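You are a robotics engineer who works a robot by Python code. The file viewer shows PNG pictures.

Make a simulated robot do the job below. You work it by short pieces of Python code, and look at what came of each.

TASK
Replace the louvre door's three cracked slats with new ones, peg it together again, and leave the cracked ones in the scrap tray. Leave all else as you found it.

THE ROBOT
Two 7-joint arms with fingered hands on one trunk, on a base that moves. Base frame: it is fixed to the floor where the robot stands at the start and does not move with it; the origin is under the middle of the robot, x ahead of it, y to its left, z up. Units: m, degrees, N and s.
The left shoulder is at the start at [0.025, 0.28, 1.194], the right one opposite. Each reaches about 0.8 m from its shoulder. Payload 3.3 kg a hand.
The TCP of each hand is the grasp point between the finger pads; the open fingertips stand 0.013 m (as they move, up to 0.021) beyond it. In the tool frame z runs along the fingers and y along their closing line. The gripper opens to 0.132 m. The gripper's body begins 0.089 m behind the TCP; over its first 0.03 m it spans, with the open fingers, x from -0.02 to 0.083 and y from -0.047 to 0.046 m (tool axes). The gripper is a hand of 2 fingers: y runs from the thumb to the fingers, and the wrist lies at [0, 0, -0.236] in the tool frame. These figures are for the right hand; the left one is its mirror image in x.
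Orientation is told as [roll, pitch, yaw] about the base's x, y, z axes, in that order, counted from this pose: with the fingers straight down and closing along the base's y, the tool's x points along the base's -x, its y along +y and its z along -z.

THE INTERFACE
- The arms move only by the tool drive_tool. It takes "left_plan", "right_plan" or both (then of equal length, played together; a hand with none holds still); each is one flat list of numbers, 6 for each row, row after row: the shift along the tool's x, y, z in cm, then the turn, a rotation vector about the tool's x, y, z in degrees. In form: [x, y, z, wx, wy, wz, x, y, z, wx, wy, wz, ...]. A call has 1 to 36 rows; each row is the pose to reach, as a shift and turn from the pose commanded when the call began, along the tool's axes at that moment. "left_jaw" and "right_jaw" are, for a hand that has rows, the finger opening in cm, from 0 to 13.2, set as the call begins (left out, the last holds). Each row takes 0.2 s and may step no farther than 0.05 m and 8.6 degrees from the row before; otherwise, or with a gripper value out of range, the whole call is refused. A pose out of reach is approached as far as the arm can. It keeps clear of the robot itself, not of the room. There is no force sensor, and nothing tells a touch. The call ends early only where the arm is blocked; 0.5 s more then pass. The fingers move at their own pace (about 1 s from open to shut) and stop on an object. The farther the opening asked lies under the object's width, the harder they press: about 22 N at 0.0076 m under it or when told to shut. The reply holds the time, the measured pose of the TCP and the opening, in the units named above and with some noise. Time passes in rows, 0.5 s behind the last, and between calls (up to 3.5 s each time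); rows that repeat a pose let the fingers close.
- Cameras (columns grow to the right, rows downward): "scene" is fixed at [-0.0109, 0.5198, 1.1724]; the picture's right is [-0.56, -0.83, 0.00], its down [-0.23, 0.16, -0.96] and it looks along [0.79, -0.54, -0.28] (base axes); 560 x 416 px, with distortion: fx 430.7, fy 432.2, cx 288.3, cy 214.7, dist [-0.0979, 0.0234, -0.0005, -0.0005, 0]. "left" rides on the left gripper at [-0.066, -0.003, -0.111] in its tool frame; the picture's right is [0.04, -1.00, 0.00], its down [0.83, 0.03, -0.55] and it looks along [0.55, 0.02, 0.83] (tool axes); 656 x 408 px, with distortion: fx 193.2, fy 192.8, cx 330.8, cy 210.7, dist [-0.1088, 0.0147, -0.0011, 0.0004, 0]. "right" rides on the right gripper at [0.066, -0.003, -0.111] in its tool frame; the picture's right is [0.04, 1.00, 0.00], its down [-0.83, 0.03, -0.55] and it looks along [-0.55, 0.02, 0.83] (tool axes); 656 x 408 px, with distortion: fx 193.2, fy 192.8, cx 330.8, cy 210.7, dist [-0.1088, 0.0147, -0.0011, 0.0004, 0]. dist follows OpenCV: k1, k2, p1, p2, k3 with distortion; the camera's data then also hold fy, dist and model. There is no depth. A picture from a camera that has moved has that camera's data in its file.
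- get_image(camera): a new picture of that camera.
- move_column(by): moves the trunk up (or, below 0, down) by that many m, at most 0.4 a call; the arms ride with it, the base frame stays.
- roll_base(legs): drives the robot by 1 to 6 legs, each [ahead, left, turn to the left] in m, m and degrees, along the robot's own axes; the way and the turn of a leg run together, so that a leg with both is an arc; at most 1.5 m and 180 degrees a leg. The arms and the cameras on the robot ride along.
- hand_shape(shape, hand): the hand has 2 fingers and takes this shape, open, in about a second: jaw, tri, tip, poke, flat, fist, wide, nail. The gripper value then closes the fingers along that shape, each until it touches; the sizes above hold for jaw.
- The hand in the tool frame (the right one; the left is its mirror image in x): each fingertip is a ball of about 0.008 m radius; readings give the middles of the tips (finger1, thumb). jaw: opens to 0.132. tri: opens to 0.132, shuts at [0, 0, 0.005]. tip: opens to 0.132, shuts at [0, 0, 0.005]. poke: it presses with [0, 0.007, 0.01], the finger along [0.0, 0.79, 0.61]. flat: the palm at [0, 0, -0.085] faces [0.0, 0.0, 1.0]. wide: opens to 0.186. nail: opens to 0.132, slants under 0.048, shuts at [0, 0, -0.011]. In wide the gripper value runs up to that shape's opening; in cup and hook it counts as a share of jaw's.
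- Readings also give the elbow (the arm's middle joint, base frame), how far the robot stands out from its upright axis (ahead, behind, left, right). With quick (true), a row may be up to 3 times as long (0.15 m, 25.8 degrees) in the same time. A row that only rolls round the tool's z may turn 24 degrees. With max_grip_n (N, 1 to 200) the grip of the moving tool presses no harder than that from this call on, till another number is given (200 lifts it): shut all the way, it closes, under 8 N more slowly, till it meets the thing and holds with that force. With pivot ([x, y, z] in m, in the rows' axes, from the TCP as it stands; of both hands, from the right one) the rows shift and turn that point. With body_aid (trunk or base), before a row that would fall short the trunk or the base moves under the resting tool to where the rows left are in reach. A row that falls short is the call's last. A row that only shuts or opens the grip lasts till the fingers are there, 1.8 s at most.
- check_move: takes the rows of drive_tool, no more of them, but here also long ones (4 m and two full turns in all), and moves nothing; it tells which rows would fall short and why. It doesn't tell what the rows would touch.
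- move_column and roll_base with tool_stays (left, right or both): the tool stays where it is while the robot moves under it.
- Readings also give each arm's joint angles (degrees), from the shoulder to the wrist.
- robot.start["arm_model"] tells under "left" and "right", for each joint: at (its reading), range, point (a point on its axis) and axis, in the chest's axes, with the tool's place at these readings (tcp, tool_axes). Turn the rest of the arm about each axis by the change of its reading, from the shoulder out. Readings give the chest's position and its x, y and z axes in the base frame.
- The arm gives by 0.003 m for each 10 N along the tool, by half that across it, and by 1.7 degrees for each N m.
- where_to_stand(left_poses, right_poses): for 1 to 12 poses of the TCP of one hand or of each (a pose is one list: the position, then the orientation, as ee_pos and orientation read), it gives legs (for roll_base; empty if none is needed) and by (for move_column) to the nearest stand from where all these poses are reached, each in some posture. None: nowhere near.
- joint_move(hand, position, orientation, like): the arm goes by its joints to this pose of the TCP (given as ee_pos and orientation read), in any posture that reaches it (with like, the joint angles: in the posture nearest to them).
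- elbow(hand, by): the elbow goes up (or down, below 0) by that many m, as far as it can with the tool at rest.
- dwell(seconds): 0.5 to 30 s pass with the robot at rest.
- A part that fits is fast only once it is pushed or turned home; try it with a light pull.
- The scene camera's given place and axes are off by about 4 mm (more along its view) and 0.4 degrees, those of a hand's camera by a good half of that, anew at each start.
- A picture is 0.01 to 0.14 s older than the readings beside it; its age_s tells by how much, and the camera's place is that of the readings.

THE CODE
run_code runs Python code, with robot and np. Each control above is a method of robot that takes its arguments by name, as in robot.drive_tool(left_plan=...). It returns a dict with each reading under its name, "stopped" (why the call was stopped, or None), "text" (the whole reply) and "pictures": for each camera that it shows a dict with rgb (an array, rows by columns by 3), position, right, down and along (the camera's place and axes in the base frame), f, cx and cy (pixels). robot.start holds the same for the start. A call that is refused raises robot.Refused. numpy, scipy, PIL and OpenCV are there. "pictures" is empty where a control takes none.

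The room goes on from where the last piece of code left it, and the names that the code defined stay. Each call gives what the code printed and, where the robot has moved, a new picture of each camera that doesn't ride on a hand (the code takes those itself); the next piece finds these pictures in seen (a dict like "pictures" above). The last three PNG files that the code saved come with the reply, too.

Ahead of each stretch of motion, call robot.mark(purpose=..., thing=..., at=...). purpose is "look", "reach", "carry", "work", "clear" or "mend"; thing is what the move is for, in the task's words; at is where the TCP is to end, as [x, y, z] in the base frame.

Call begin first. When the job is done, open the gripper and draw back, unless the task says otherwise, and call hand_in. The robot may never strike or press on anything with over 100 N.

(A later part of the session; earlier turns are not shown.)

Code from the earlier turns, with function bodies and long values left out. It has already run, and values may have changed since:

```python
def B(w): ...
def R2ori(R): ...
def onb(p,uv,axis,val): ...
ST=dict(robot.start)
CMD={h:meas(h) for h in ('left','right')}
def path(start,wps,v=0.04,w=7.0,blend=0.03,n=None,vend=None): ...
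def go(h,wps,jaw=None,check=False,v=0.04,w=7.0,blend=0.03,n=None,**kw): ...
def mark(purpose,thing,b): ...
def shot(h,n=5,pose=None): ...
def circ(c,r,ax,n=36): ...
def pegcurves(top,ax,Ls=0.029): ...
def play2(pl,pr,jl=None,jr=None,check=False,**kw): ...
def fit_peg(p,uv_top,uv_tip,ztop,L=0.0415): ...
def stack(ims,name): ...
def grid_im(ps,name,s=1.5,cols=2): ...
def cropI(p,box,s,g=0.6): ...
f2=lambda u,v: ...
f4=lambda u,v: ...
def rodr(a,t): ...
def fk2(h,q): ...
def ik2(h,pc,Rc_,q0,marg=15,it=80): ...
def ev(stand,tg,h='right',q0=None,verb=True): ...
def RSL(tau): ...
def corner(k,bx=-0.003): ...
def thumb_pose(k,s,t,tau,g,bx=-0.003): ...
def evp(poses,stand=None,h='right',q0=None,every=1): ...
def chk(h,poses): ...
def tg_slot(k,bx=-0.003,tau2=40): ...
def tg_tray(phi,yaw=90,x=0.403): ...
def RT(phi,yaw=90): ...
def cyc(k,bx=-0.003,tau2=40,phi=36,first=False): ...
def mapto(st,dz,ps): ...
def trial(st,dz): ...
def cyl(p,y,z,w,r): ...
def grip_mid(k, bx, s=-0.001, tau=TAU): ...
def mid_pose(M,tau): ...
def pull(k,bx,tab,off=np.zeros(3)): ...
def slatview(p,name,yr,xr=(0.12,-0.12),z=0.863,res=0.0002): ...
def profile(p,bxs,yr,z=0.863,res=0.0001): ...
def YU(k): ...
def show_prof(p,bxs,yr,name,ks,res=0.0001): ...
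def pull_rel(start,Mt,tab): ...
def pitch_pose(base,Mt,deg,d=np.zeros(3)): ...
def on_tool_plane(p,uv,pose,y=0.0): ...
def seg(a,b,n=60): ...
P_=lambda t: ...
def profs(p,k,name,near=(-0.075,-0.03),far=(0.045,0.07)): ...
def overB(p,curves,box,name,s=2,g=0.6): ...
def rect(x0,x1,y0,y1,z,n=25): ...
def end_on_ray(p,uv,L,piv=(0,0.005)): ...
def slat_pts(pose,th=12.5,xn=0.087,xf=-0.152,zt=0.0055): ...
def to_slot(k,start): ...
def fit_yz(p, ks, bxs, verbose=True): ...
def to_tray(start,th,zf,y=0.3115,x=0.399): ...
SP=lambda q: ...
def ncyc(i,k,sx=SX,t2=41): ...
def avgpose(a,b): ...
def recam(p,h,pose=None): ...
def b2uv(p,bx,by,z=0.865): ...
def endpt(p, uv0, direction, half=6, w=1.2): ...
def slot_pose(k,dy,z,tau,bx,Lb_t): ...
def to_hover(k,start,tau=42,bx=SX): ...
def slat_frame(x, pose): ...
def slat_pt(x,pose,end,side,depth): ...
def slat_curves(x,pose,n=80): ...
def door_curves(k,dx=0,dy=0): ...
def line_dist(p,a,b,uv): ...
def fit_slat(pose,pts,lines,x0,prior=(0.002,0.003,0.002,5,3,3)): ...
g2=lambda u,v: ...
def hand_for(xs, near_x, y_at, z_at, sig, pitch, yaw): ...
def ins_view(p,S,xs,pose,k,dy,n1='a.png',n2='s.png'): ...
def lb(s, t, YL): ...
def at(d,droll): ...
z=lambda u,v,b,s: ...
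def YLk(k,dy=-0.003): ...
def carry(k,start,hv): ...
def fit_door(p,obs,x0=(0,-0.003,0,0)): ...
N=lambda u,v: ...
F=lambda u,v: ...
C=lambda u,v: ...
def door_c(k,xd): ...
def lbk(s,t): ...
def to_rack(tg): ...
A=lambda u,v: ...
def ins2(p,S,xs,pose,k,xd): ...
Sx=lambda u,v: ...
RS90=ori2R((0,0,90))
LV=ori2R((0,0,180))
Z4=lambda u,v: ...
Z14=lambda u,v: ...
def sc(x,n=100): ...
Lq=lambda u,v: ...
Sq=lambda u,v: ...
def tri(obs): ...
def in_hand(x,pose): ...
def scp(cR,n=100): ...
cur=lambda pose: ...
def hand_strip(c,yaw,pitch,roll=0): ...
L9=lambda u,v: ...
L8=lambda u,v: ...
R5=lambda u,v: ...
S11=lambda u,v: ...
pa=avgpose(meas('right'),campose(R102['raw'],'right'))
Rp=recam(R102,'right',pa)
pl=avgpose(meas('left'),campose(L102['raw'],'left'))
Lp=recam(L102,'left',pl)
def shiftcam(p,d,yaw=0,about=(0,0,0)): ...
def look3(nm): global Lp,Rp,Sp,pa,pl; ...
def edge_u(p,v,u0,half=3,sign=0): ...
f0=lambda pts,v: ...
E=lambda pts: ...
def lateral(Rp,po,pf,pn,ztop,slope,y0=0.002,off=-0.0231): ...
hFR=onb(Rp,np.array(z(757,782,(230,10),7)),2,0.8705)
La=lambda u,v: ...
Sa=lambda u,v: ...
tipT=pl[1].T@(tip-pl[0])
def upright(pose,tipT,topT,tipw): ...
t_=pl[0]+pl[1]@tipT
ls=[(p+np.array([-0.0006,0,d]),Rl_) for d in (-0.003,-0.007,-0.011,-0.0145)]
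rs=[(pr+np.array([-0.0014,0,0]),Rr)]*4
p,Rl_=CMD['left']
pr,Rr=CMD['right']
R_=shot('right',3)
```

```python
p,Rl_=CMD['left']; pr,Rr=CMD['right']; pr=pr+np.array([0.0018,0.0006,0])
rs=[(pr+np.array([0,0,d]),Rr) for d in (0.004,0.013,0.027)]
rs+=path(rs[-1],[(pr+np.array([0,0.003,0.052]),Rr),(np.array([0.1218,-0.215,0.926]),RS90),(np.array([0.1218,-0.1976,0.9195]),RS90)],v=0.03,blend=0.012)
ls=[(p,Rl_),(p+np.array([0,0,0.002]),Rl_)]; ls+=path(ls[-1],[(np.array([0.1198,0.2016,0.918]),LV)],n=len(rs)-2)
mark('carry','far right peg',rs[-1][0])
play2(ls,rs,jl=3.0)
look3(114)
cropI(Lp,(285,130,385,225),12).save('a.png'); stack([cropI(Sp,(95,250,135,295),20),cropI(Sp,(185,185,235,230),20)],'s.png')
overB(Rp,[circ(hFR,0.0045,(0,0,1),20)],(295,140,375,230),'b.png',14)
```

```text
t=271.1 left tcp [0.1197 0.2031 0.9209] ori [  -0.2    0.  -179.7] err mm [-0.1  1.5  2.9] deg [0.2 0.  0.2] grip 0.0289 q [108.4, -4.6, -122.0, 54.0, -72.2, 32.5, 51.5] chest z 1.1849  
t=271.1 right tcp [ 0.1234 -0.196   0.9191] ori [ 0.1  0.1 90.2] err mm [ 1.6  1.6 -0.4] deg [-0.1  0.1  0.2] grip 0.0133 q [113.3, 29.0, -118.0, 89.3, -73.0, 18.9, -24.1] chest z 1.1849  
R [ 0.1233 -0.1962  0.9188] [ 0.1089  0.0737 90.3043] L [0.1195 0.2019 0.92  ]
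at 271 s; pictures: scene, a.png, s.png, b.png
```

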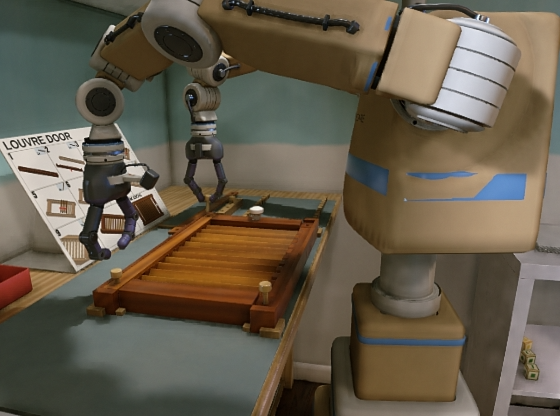

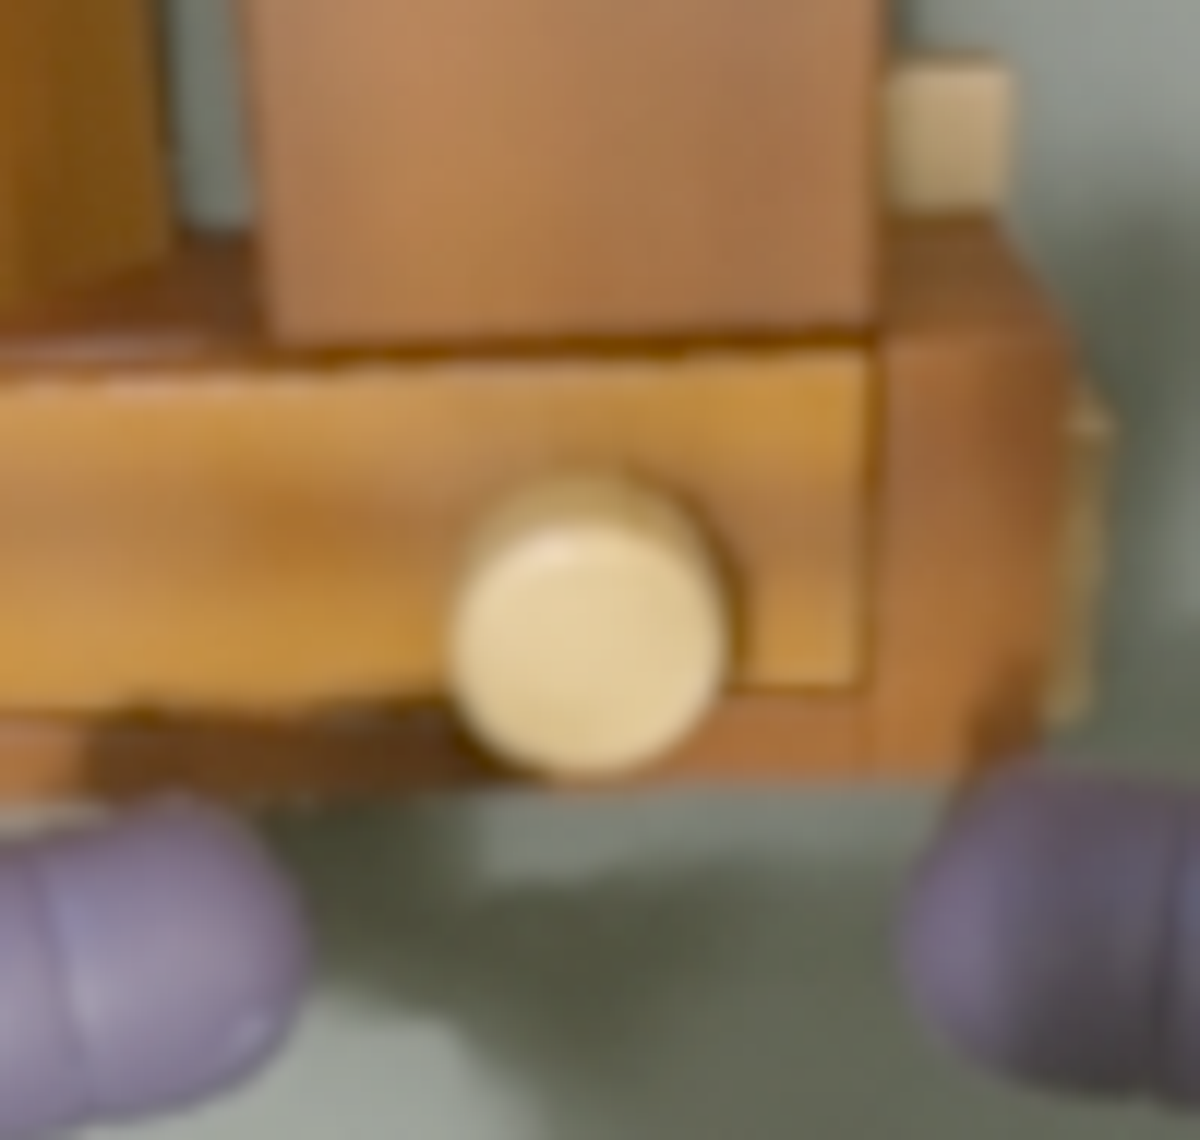

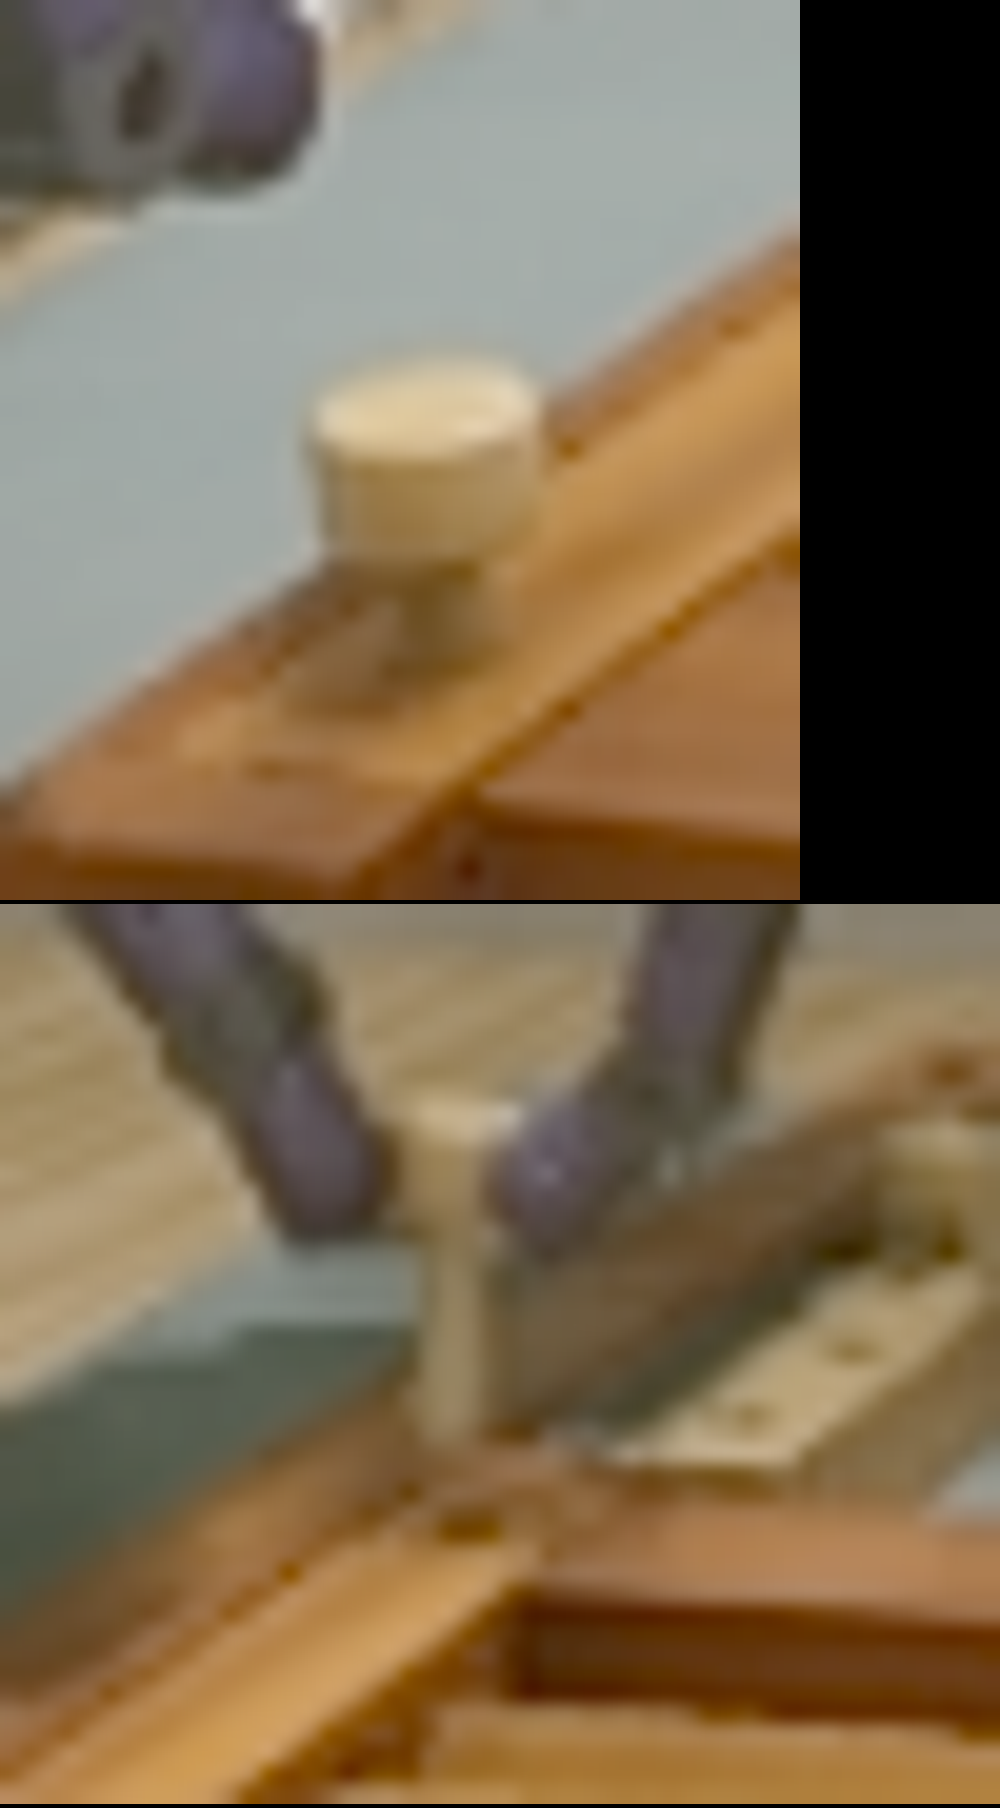

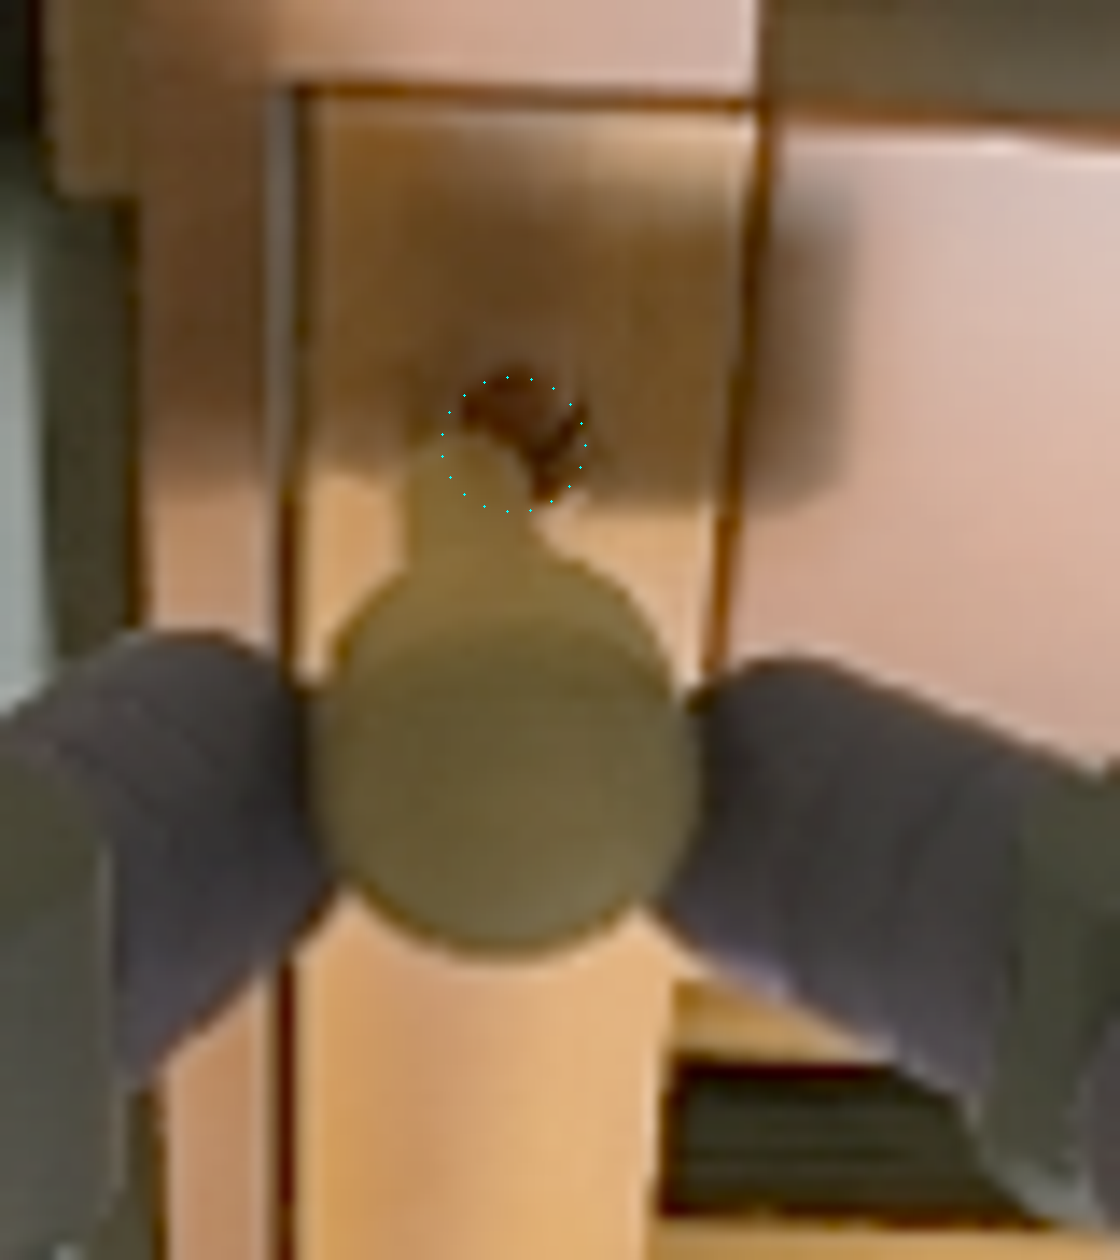

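```python
look3(115)
a=cropI(Rp,(295,140,365,215),14); 
b=cropI(Sp,(185,185,235,235),20)
a.save('a.png'); b.save('b.png')
cropI(Sp,(0,0,560,416),3).save('c.png')
print(CMD)
```

```text
R [ 0.1233 -0.1962  0.9188] [ 0.1089  0.0737 90.3043] L [0.1195 0.2019 0.92  ]
{'left': (array([0.1198, 0.2016, 0.918 ]), array([[ 1., -0.,  0.],
       [-0., -1.,  0.],
       [ 0., -0., -1.]])), 'right': (array([ 0.1218, -0.1976,  0.9195]), array([[-0., -1.,  0.],
       [-1.,  0.,  0.],
       [-0.,  0., -1.]]))}
at 271 s; pictures: a.png, b.png, c.png
```

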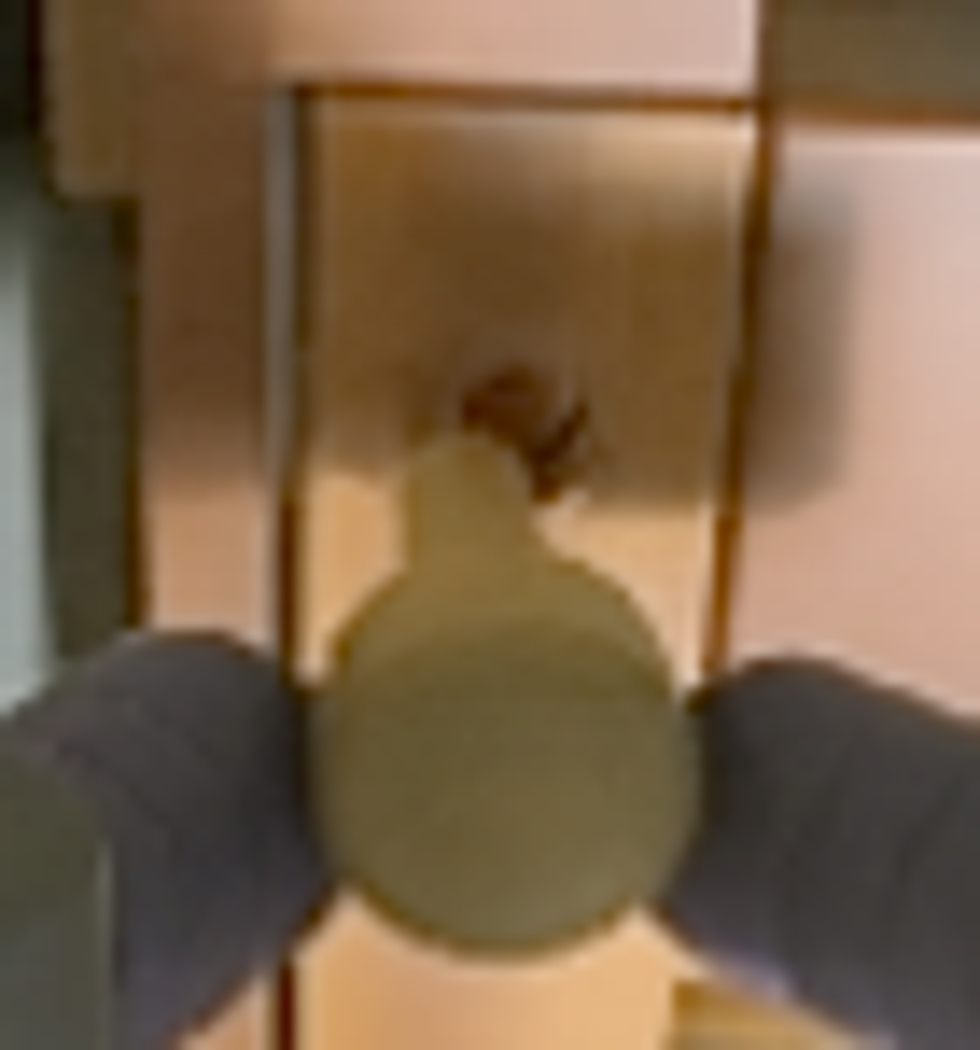

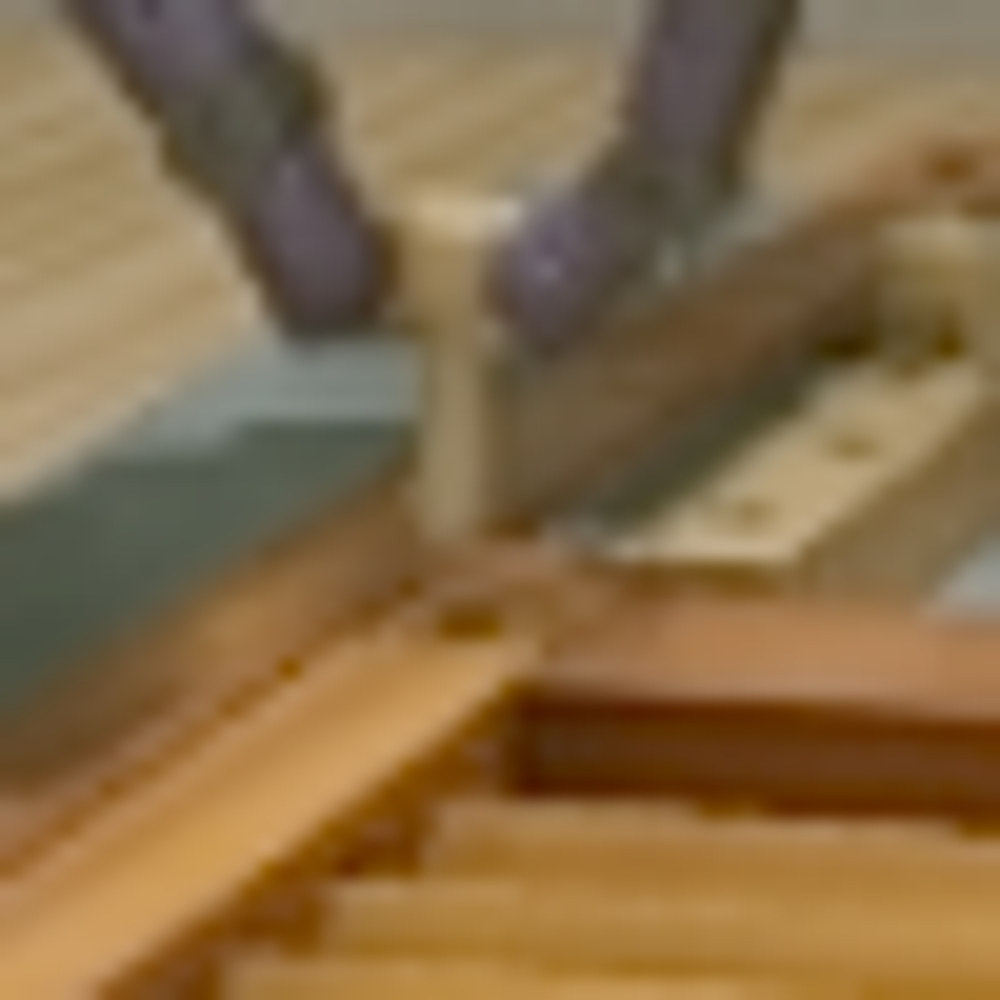

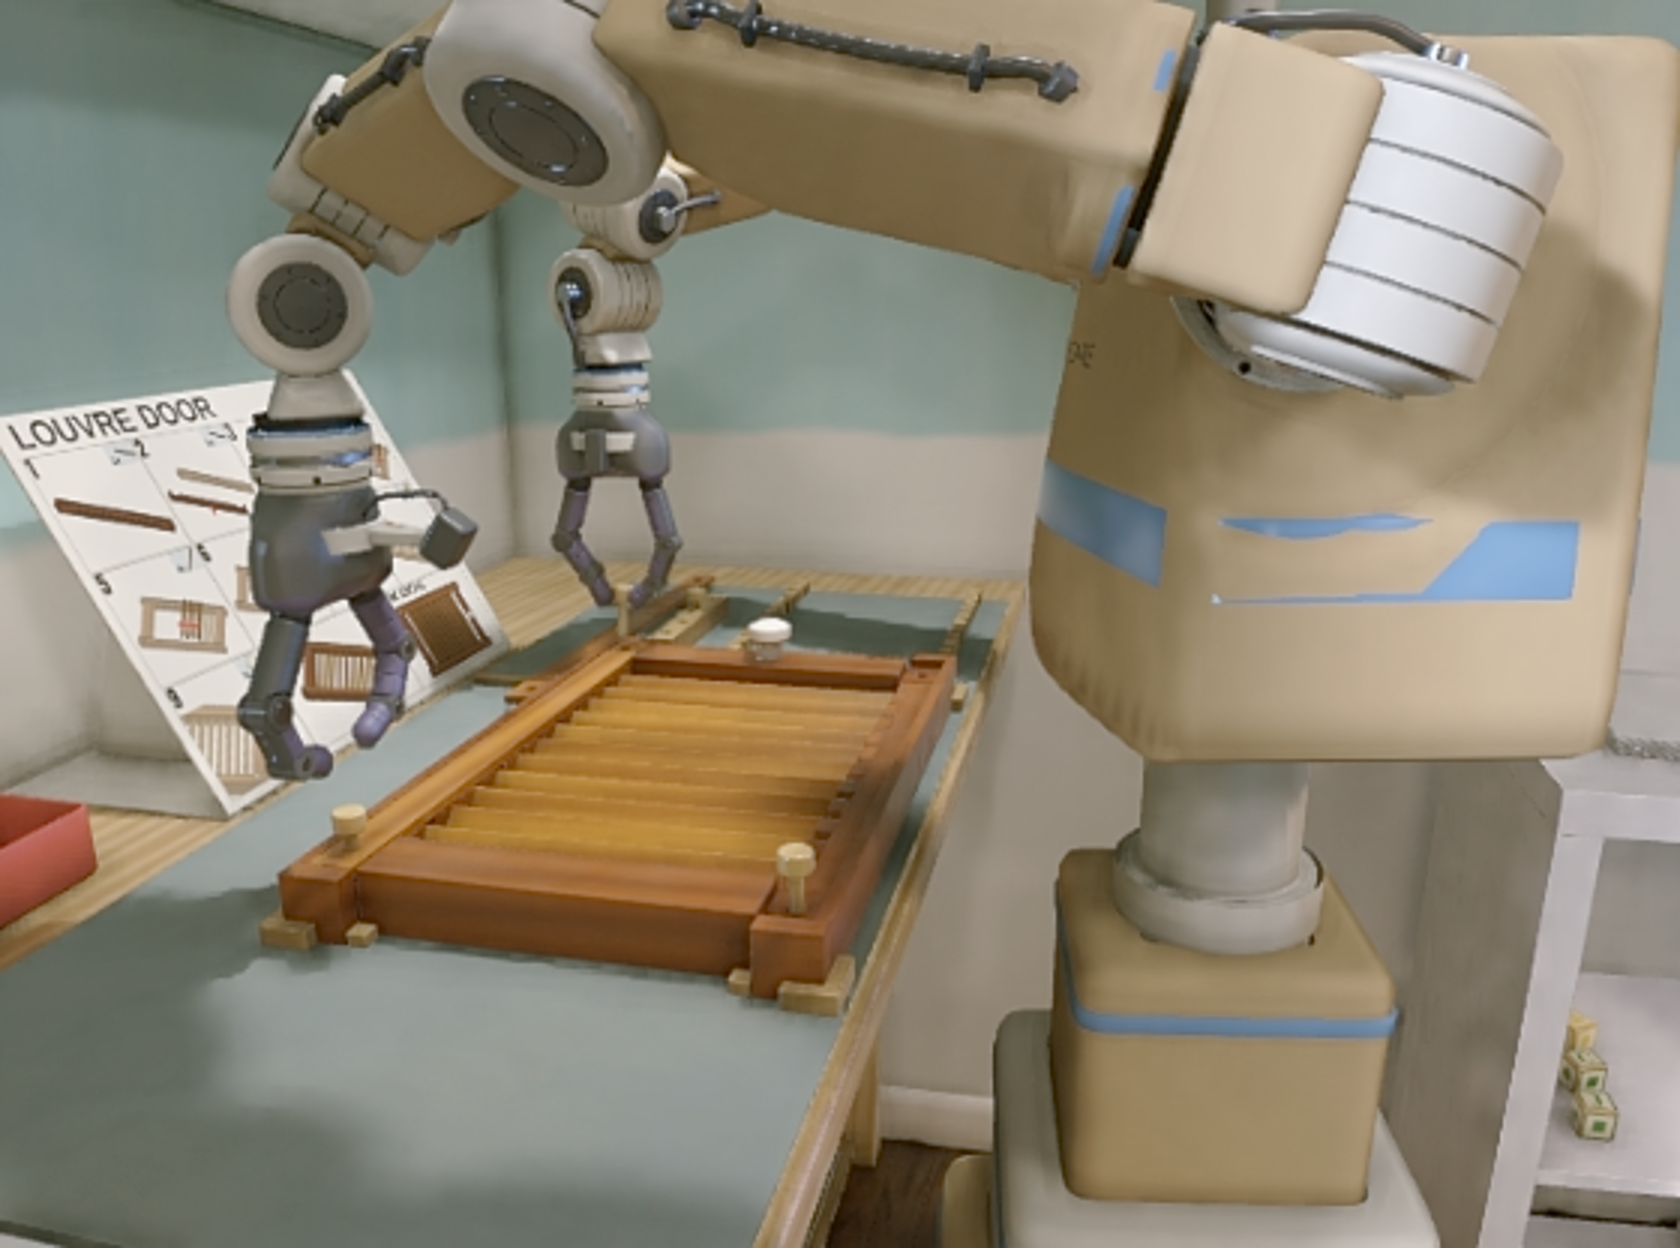

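```python
bx=(295,140);s=14
t_,b_=fit_peg(Rp,z(505,790,bx,s),z(467,492,bx,s),-0.0005)
print(t_,b_, 'world top',pa[0]+pa[1]@t_,'tip',pa[0]+pa[1]@b_)
h=onb(Rp,z(522,435,bx,s),2,0.8705); print('hole',h)
sb=(185,185);ss=20
hs=onb(Sp,z(468,622,sb,ss),2,0.8705); print('hole scene',hs, onb(Sp,z(468,622,sb,ss),1,h[1]))
for uv in [(452,540),(457,213)]:
    print(onb(Sp,z(*uv,sb,ss),1,h[1]))
print(tri([(Rp,z(522,435,bx,s)),(Sp,z(468,622,sb,ss))]))
print(tri([(Rp,z(467,492,bx,s)),(Sp,z(452,540,sb,ss))]))
print(tri([(Rp,z(505,790,bx,s)),(Sp,z(457,213,sb,ss))]))
top=pa[0]+pa[1]@t_; ax=pa[1]@(b_-t_)
overB(Rp,pegcurves(top,ax)+[circ(h,0.0045,np.array([0,0,1.]))],(295,140,365,215),'a.png',14)
```

```text
[ 0.0039  0.0009 -0.0005] [ 0.0012 -0.0014  0.0409] world top [ 0.1224 -0.2001  0.9193] tip [ 0.1246 -0.1975  0.878 ]
hole [ 0.1213 -0.1983  0.8705]
hole scene [ 0.1218 -0.1976  0.8705] [ 0.1221 -0.1983  0.8703]
[ 0.1236 -0.1983  0.8808]
[ 0.1208 -0.1983  0.9226]
[ 0.1214 -0.1982  0.8703] [-0.1  0.   0.3  0. ]
[ 0.1214 -0.1982  0.8703]
[ 0.1245 -0.1987  0.8807] [ 0.1 -0.  -0.3 -0. ]
[ 0.1245 -0.1987  0.8807]
[ 0.1225 -0.2015  0.9218] [ 0.  -0.  -0.1 -0. ]
[ 0.1225 -0.2015  0.9218]
at 271 s; pictures: a.png
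```

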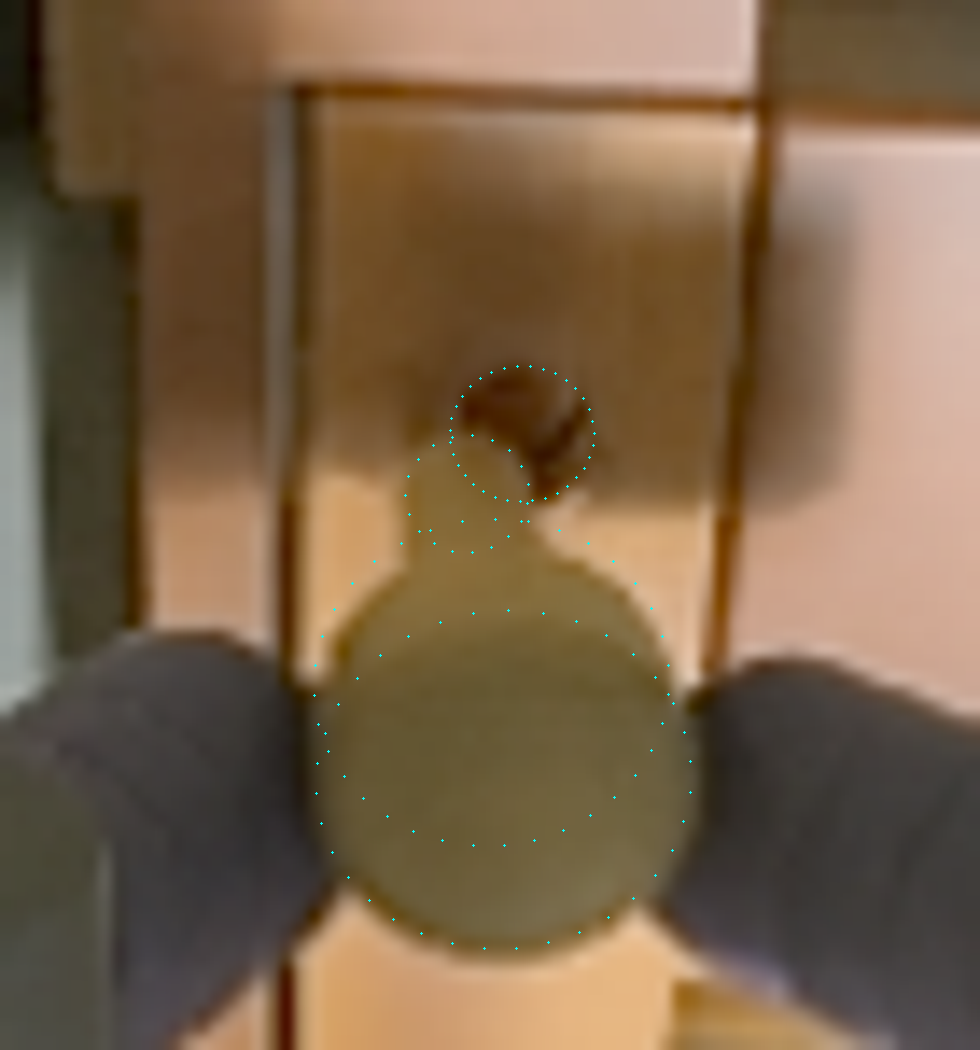

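```python
print([k for k in ST.keys()])
for k in ST:
    if 'tip' in k or 'finger' in k or 'thumb' in k: print(k,ST[k])
w=ST['right_grip_width']
cs=[]
for sg in (1,-1):
    c=pa[0]+pa[1]@np.array([0,sg*(0.009+0.008),0.005])
    d=c-B(Rp['position']); 
    cs.append(circ(c,0.0085,d/np.linalg.norm(d)))
top=np.array([0.1225,-0.2015,0.9218]); tip=np.array([0.1245,-0.1987,0.8807])
a=overB(Rp,pegcurves(top,tip-top)+cs,(285,150,380,225),'a.png',12)
cs=[]
for sg in (1,-1):
    c=pa[0]+pa[1]@np.array([0,sg*(0.009+0.008),0.005])
    d=c-B(Sp['position']); 
    cs.append(circ(c,0.0085,d/np.linalg.norm(d)))
b=overB(Sp,pegcurves(top,tip-top)+cs,(185,185,235,225),'b.png',20)
```

```text
['stopped', 'text', 'clock', 'left_ee_pos', 'left_orientation', 'left_grip_width', 'left_shape', 'left_fingertips', 'left_joint angles', 'left_elbow', 'right_ee_pos', 'right_orientation', 'right_grip_width', 'right_shape', 'right_fingertips', 'right_joint angles', 'right_elbow', 'trunk travel left (down, up)', 'robot x, y, heading', 'stands out', 'chest position', 'chest axes', 'pictures', 'arm_model', "right joints allow a turn about the tool's z of", "left joints allow a turn about the tool's z of", 'left hand out of reach, approached as far as the arm can', 'right hand out of reach, approached as far as the arm can']
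left_fingertips [[-0.0003, 0.0232, -0.0113], [0.0008, -0.0235, -0.011]]
right_fingertips [[-0.0003, 0.0143, 0.0055], [0.0004, -0.0139, 0.0037]]
at 271 s; pictures: a.png, b.png
```

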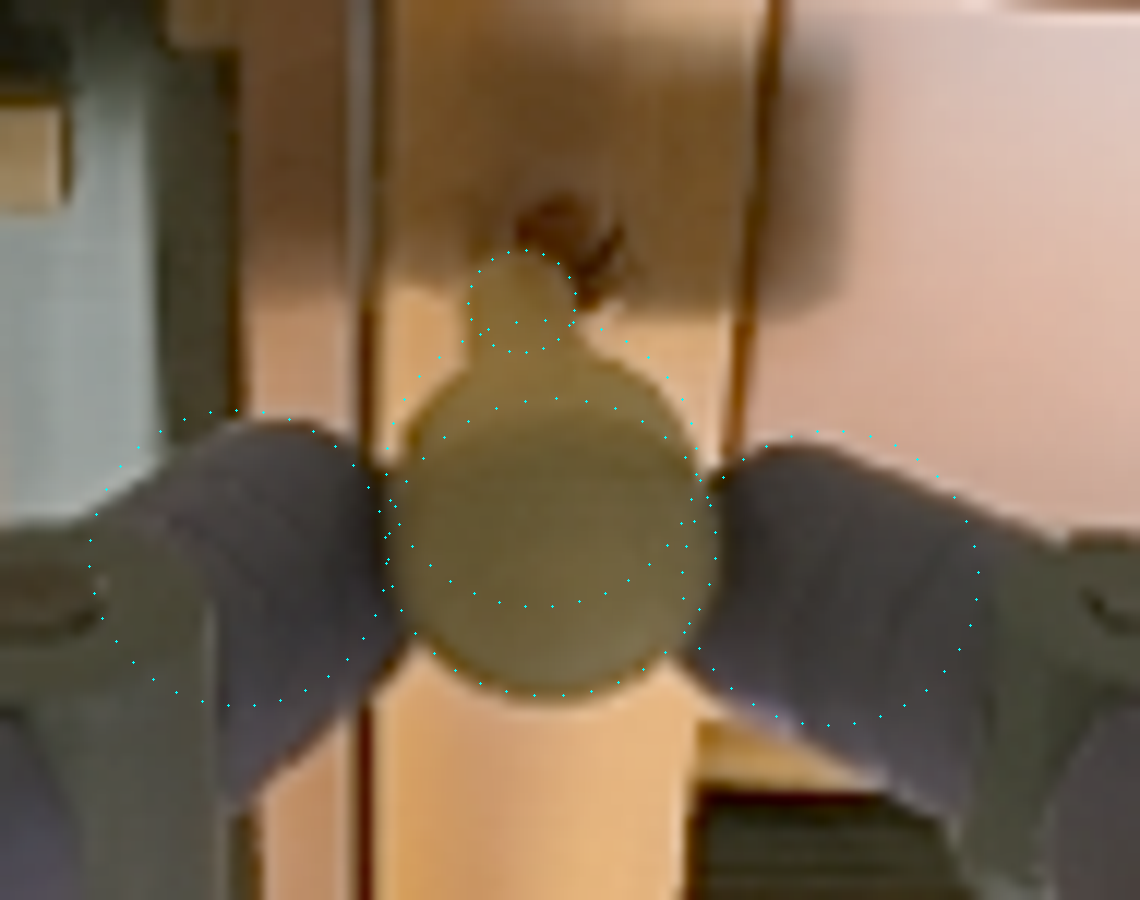

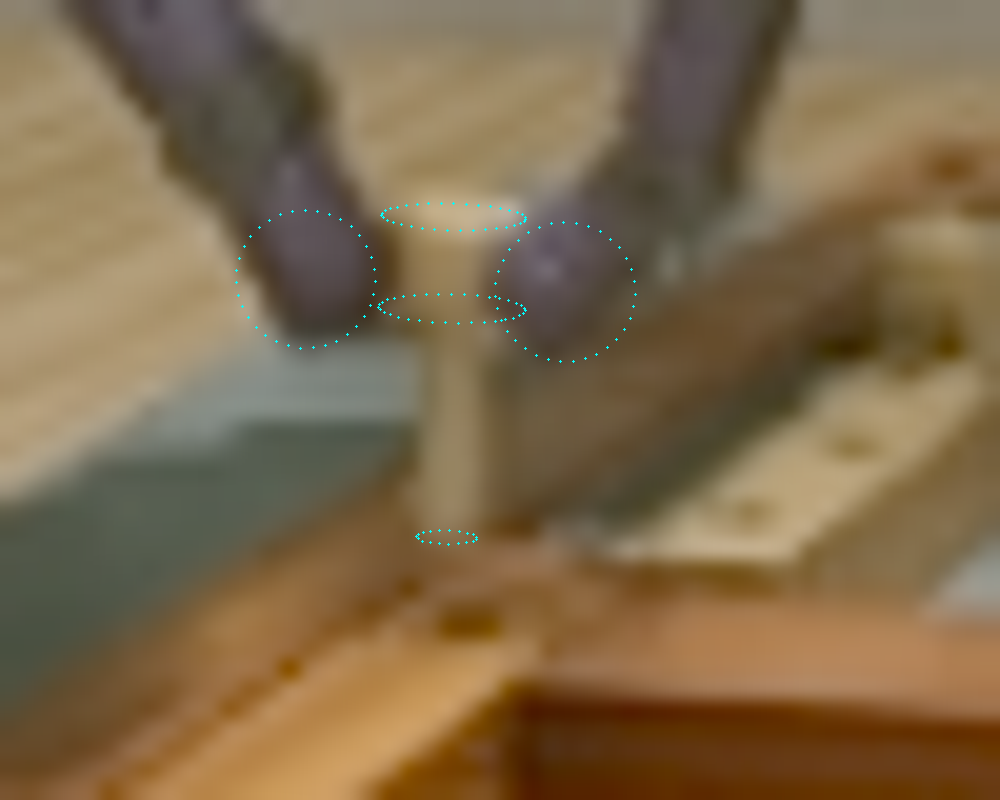

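```python
top=np.array([0.1225,-0.2010,0.9218]); tip=np.array([0.1245,-0.1987,0.8807])
tipT=pa[1].T@(tip-pa[0]); topT=pa[1].T@(top-pa[0]); print(tipT,topT)
hFR=np.array([0.1214,-0.1982,0.8705])
P,R=upright(pa,tipT,topT,hFR+[0,0,0.003]); print(P,R2ori(R))
CMD['right']=(pa[0].copy(),pa[1].copy())
```

```text
[ 0.0024 -0.0013  0.0381] [ 0.0048  0.0008 -0.003 ]
[ 0.1221 -0.1936  0.9114] [ 2.912   3.258  90.3858]
at 271 s; pictures: none, as the robot has not moved
```

```python
mark('carry','far right peg',P)
go('right',[(P,R)],v=0.004,w=2.0)
look3(116)
bx=(295,140);s=14
top=pa[0]+pa[1]@topT; tip=pa[0]+pa[1]@tipT; print(top,tip)
overB(Rp,pegcurves(top,tip-top)+[circ(hFR,0.0045,np.array([0,0,1.]))],(295,140,365,215),'a.png',14)
overB(Sp,pegcurves(top,tip-top)+[circ(hFR,0.0045,np.array([0,0,1.]))],(185,185,235,225),'b.png',20)
```

```text
t=272.1 right tcp [ 0.1218 -0.1937  0.9121] ori [ 3.   2.9 90.4] err mm [-0.3 -0.1  0.7] deg [ 0.4  0.1 -0. ] grip 0.0133 q [112.0, 24.0, -119.7, 83.7, -75.1, 21.9, -25.9] chest z 1.1849  
R [ 0.1212 -0.1938  0.9123] [ 3.0056  2.9011 90.4052] L [0.1194 0.202  0.9196]
[ 0.1205 -0.1984  0.9155] [ 0.1205 -0.1982  0.8743]
at 272 s; pictures: scene, a.png, b.png
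```

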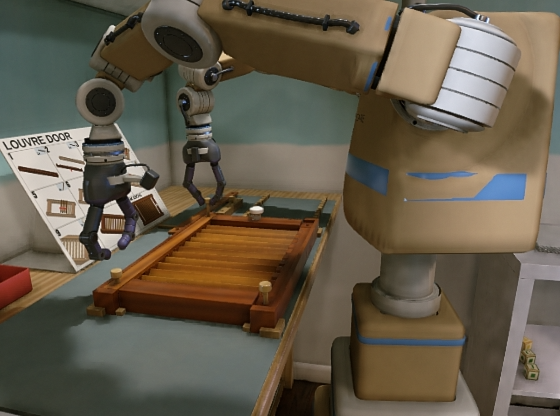

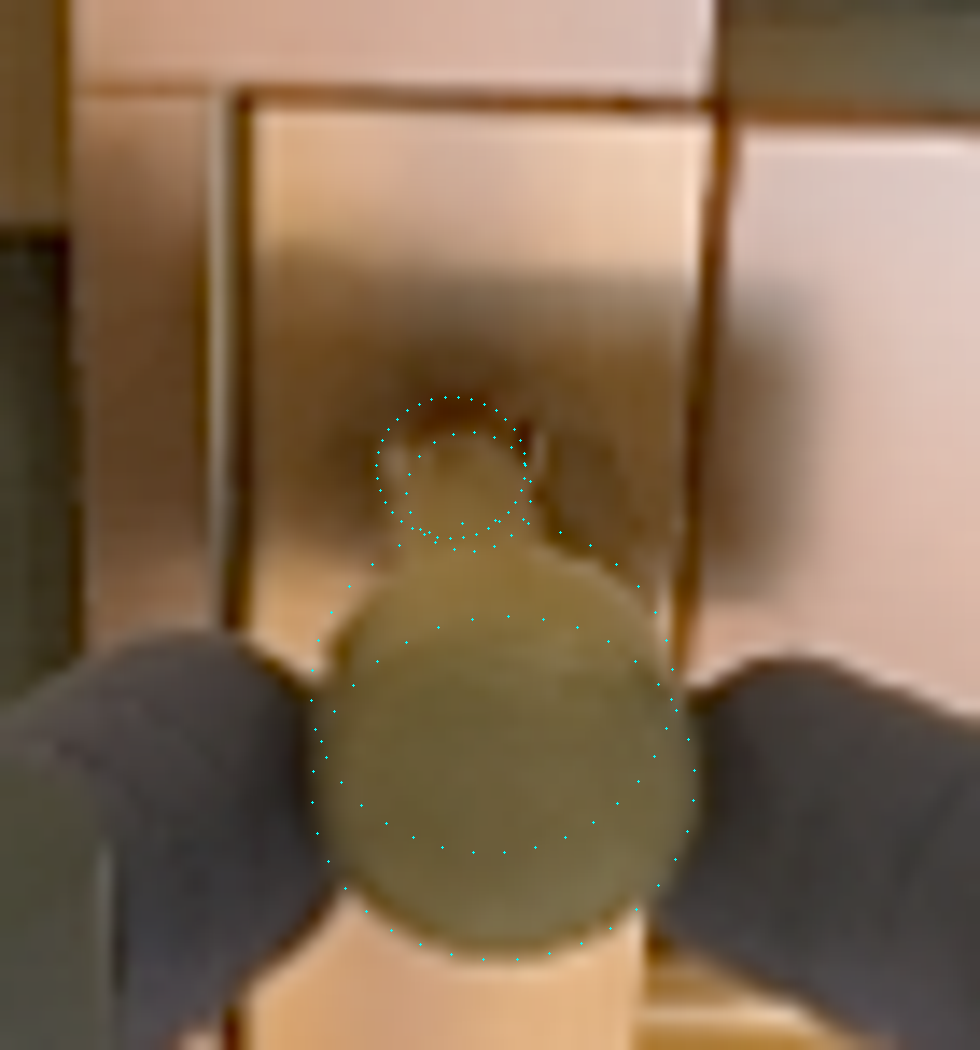

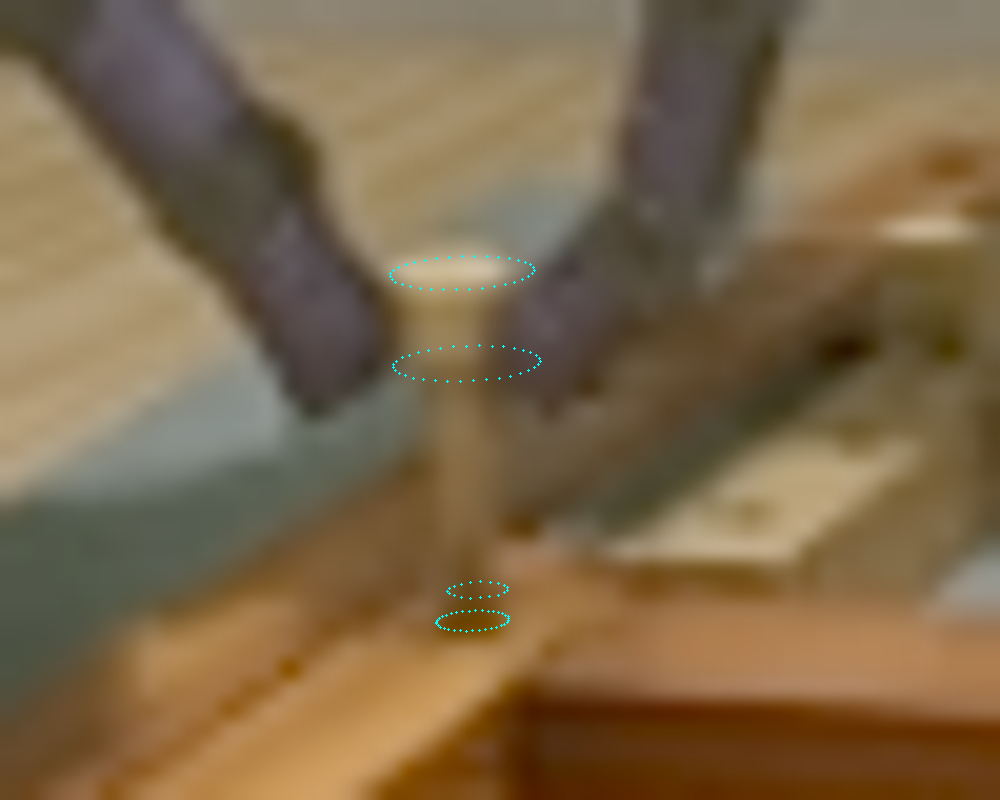

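```python
P0,R0=CMD['right']
P1=P0+[0,0,-0.0215]
mark('carry','far right peg',P1)
go('right',[(P1,R0)],v=0.004)
look3(117)
top=pa[0]+pa[1]@topT; tip=pa[0]+pa[1]@tipT; print(top,tip)
overB(Rp,pegcurves(top,tip-top)[:2],(295,140,365,215),'a.png',14)
overB(Sp,pegcurves(top,tip-top)[:2],(185,185,235,225),'b.png',20)
```

```text
t=274.0 right tcp [ 0.1235 -0.1925  0.8913] ori [ 2.9  2.9 90.2] err mm [1.5 1.1 1.4] deg [ 0.4 -0.  -0.1] grip 0.0066 q [109.2, 23.9, -120.1, 83.2, -73.1, 19.7, -25.5] chest z 1.1849  
R [ 0.1227 -0.1929  0.8915] [ 2.9231  2.9362 90.2923] L [0.1194 0.2022 0.9197]
[ 0.1221 -0.1976  0.8947] [ 0.1221 -0.1973  0.8535]
at 274 s; pictures: scene, a.png, b.png
```

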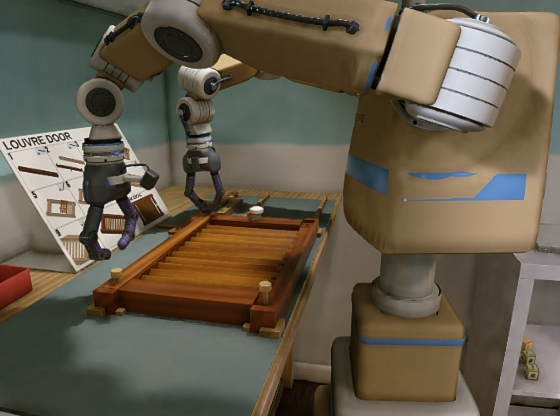

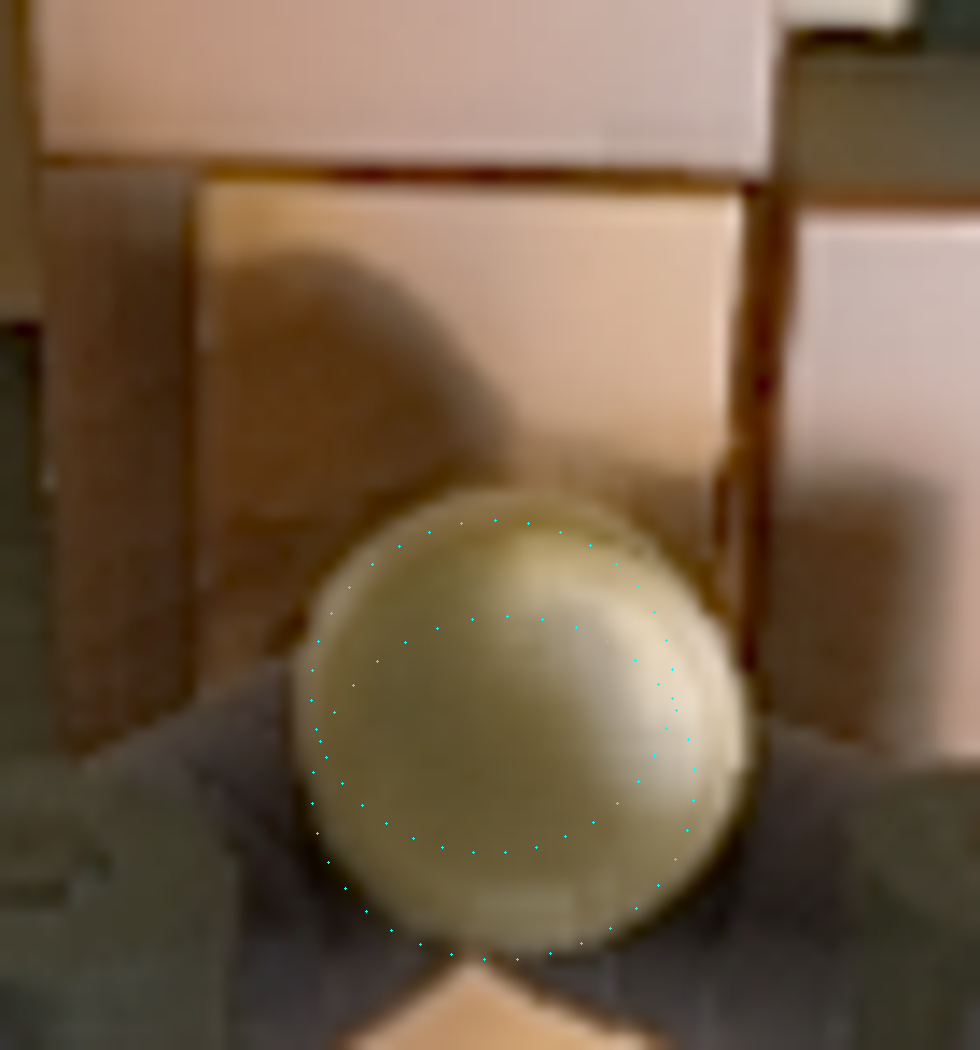

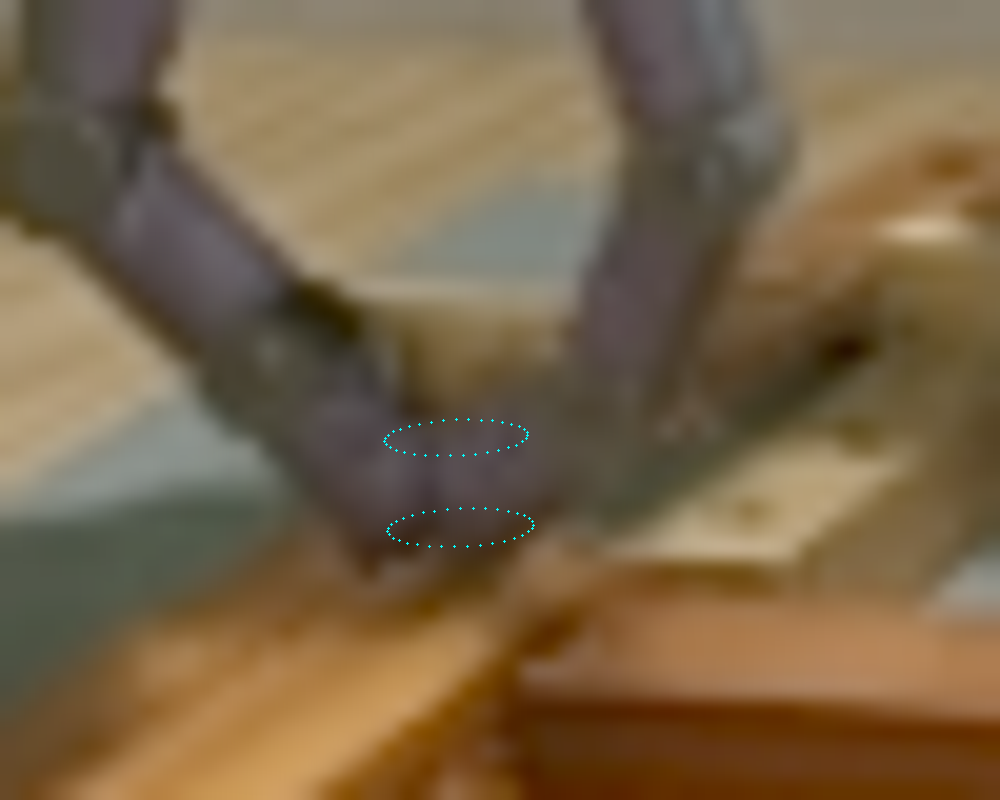

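```python
cropI(Rp,(285,130,385,230),12,0.5).save('a.png')
cropI(Sp,(185,185,235,225),24,0.6).save('b.png')
print(ST['right_fingertips'])
print(tri([(Rp,z(522,745,(295,140),14)),(Sp,z(465,288,(185,185),20))]))
cropI(Lp,(0,0,656,408),3).save('c.png')
```

```text
[[-0.0001, 0.0066, 0.0036], [0.0002, -0.0076, 0.0034]]
[ 0.1227 -0.2078  0.9106] [-0.1  0.   0.5  0. ]
[ 0.1227 -0.2078  0.9106]
at 274 s; pictures: a.png, b.png, c.png
```

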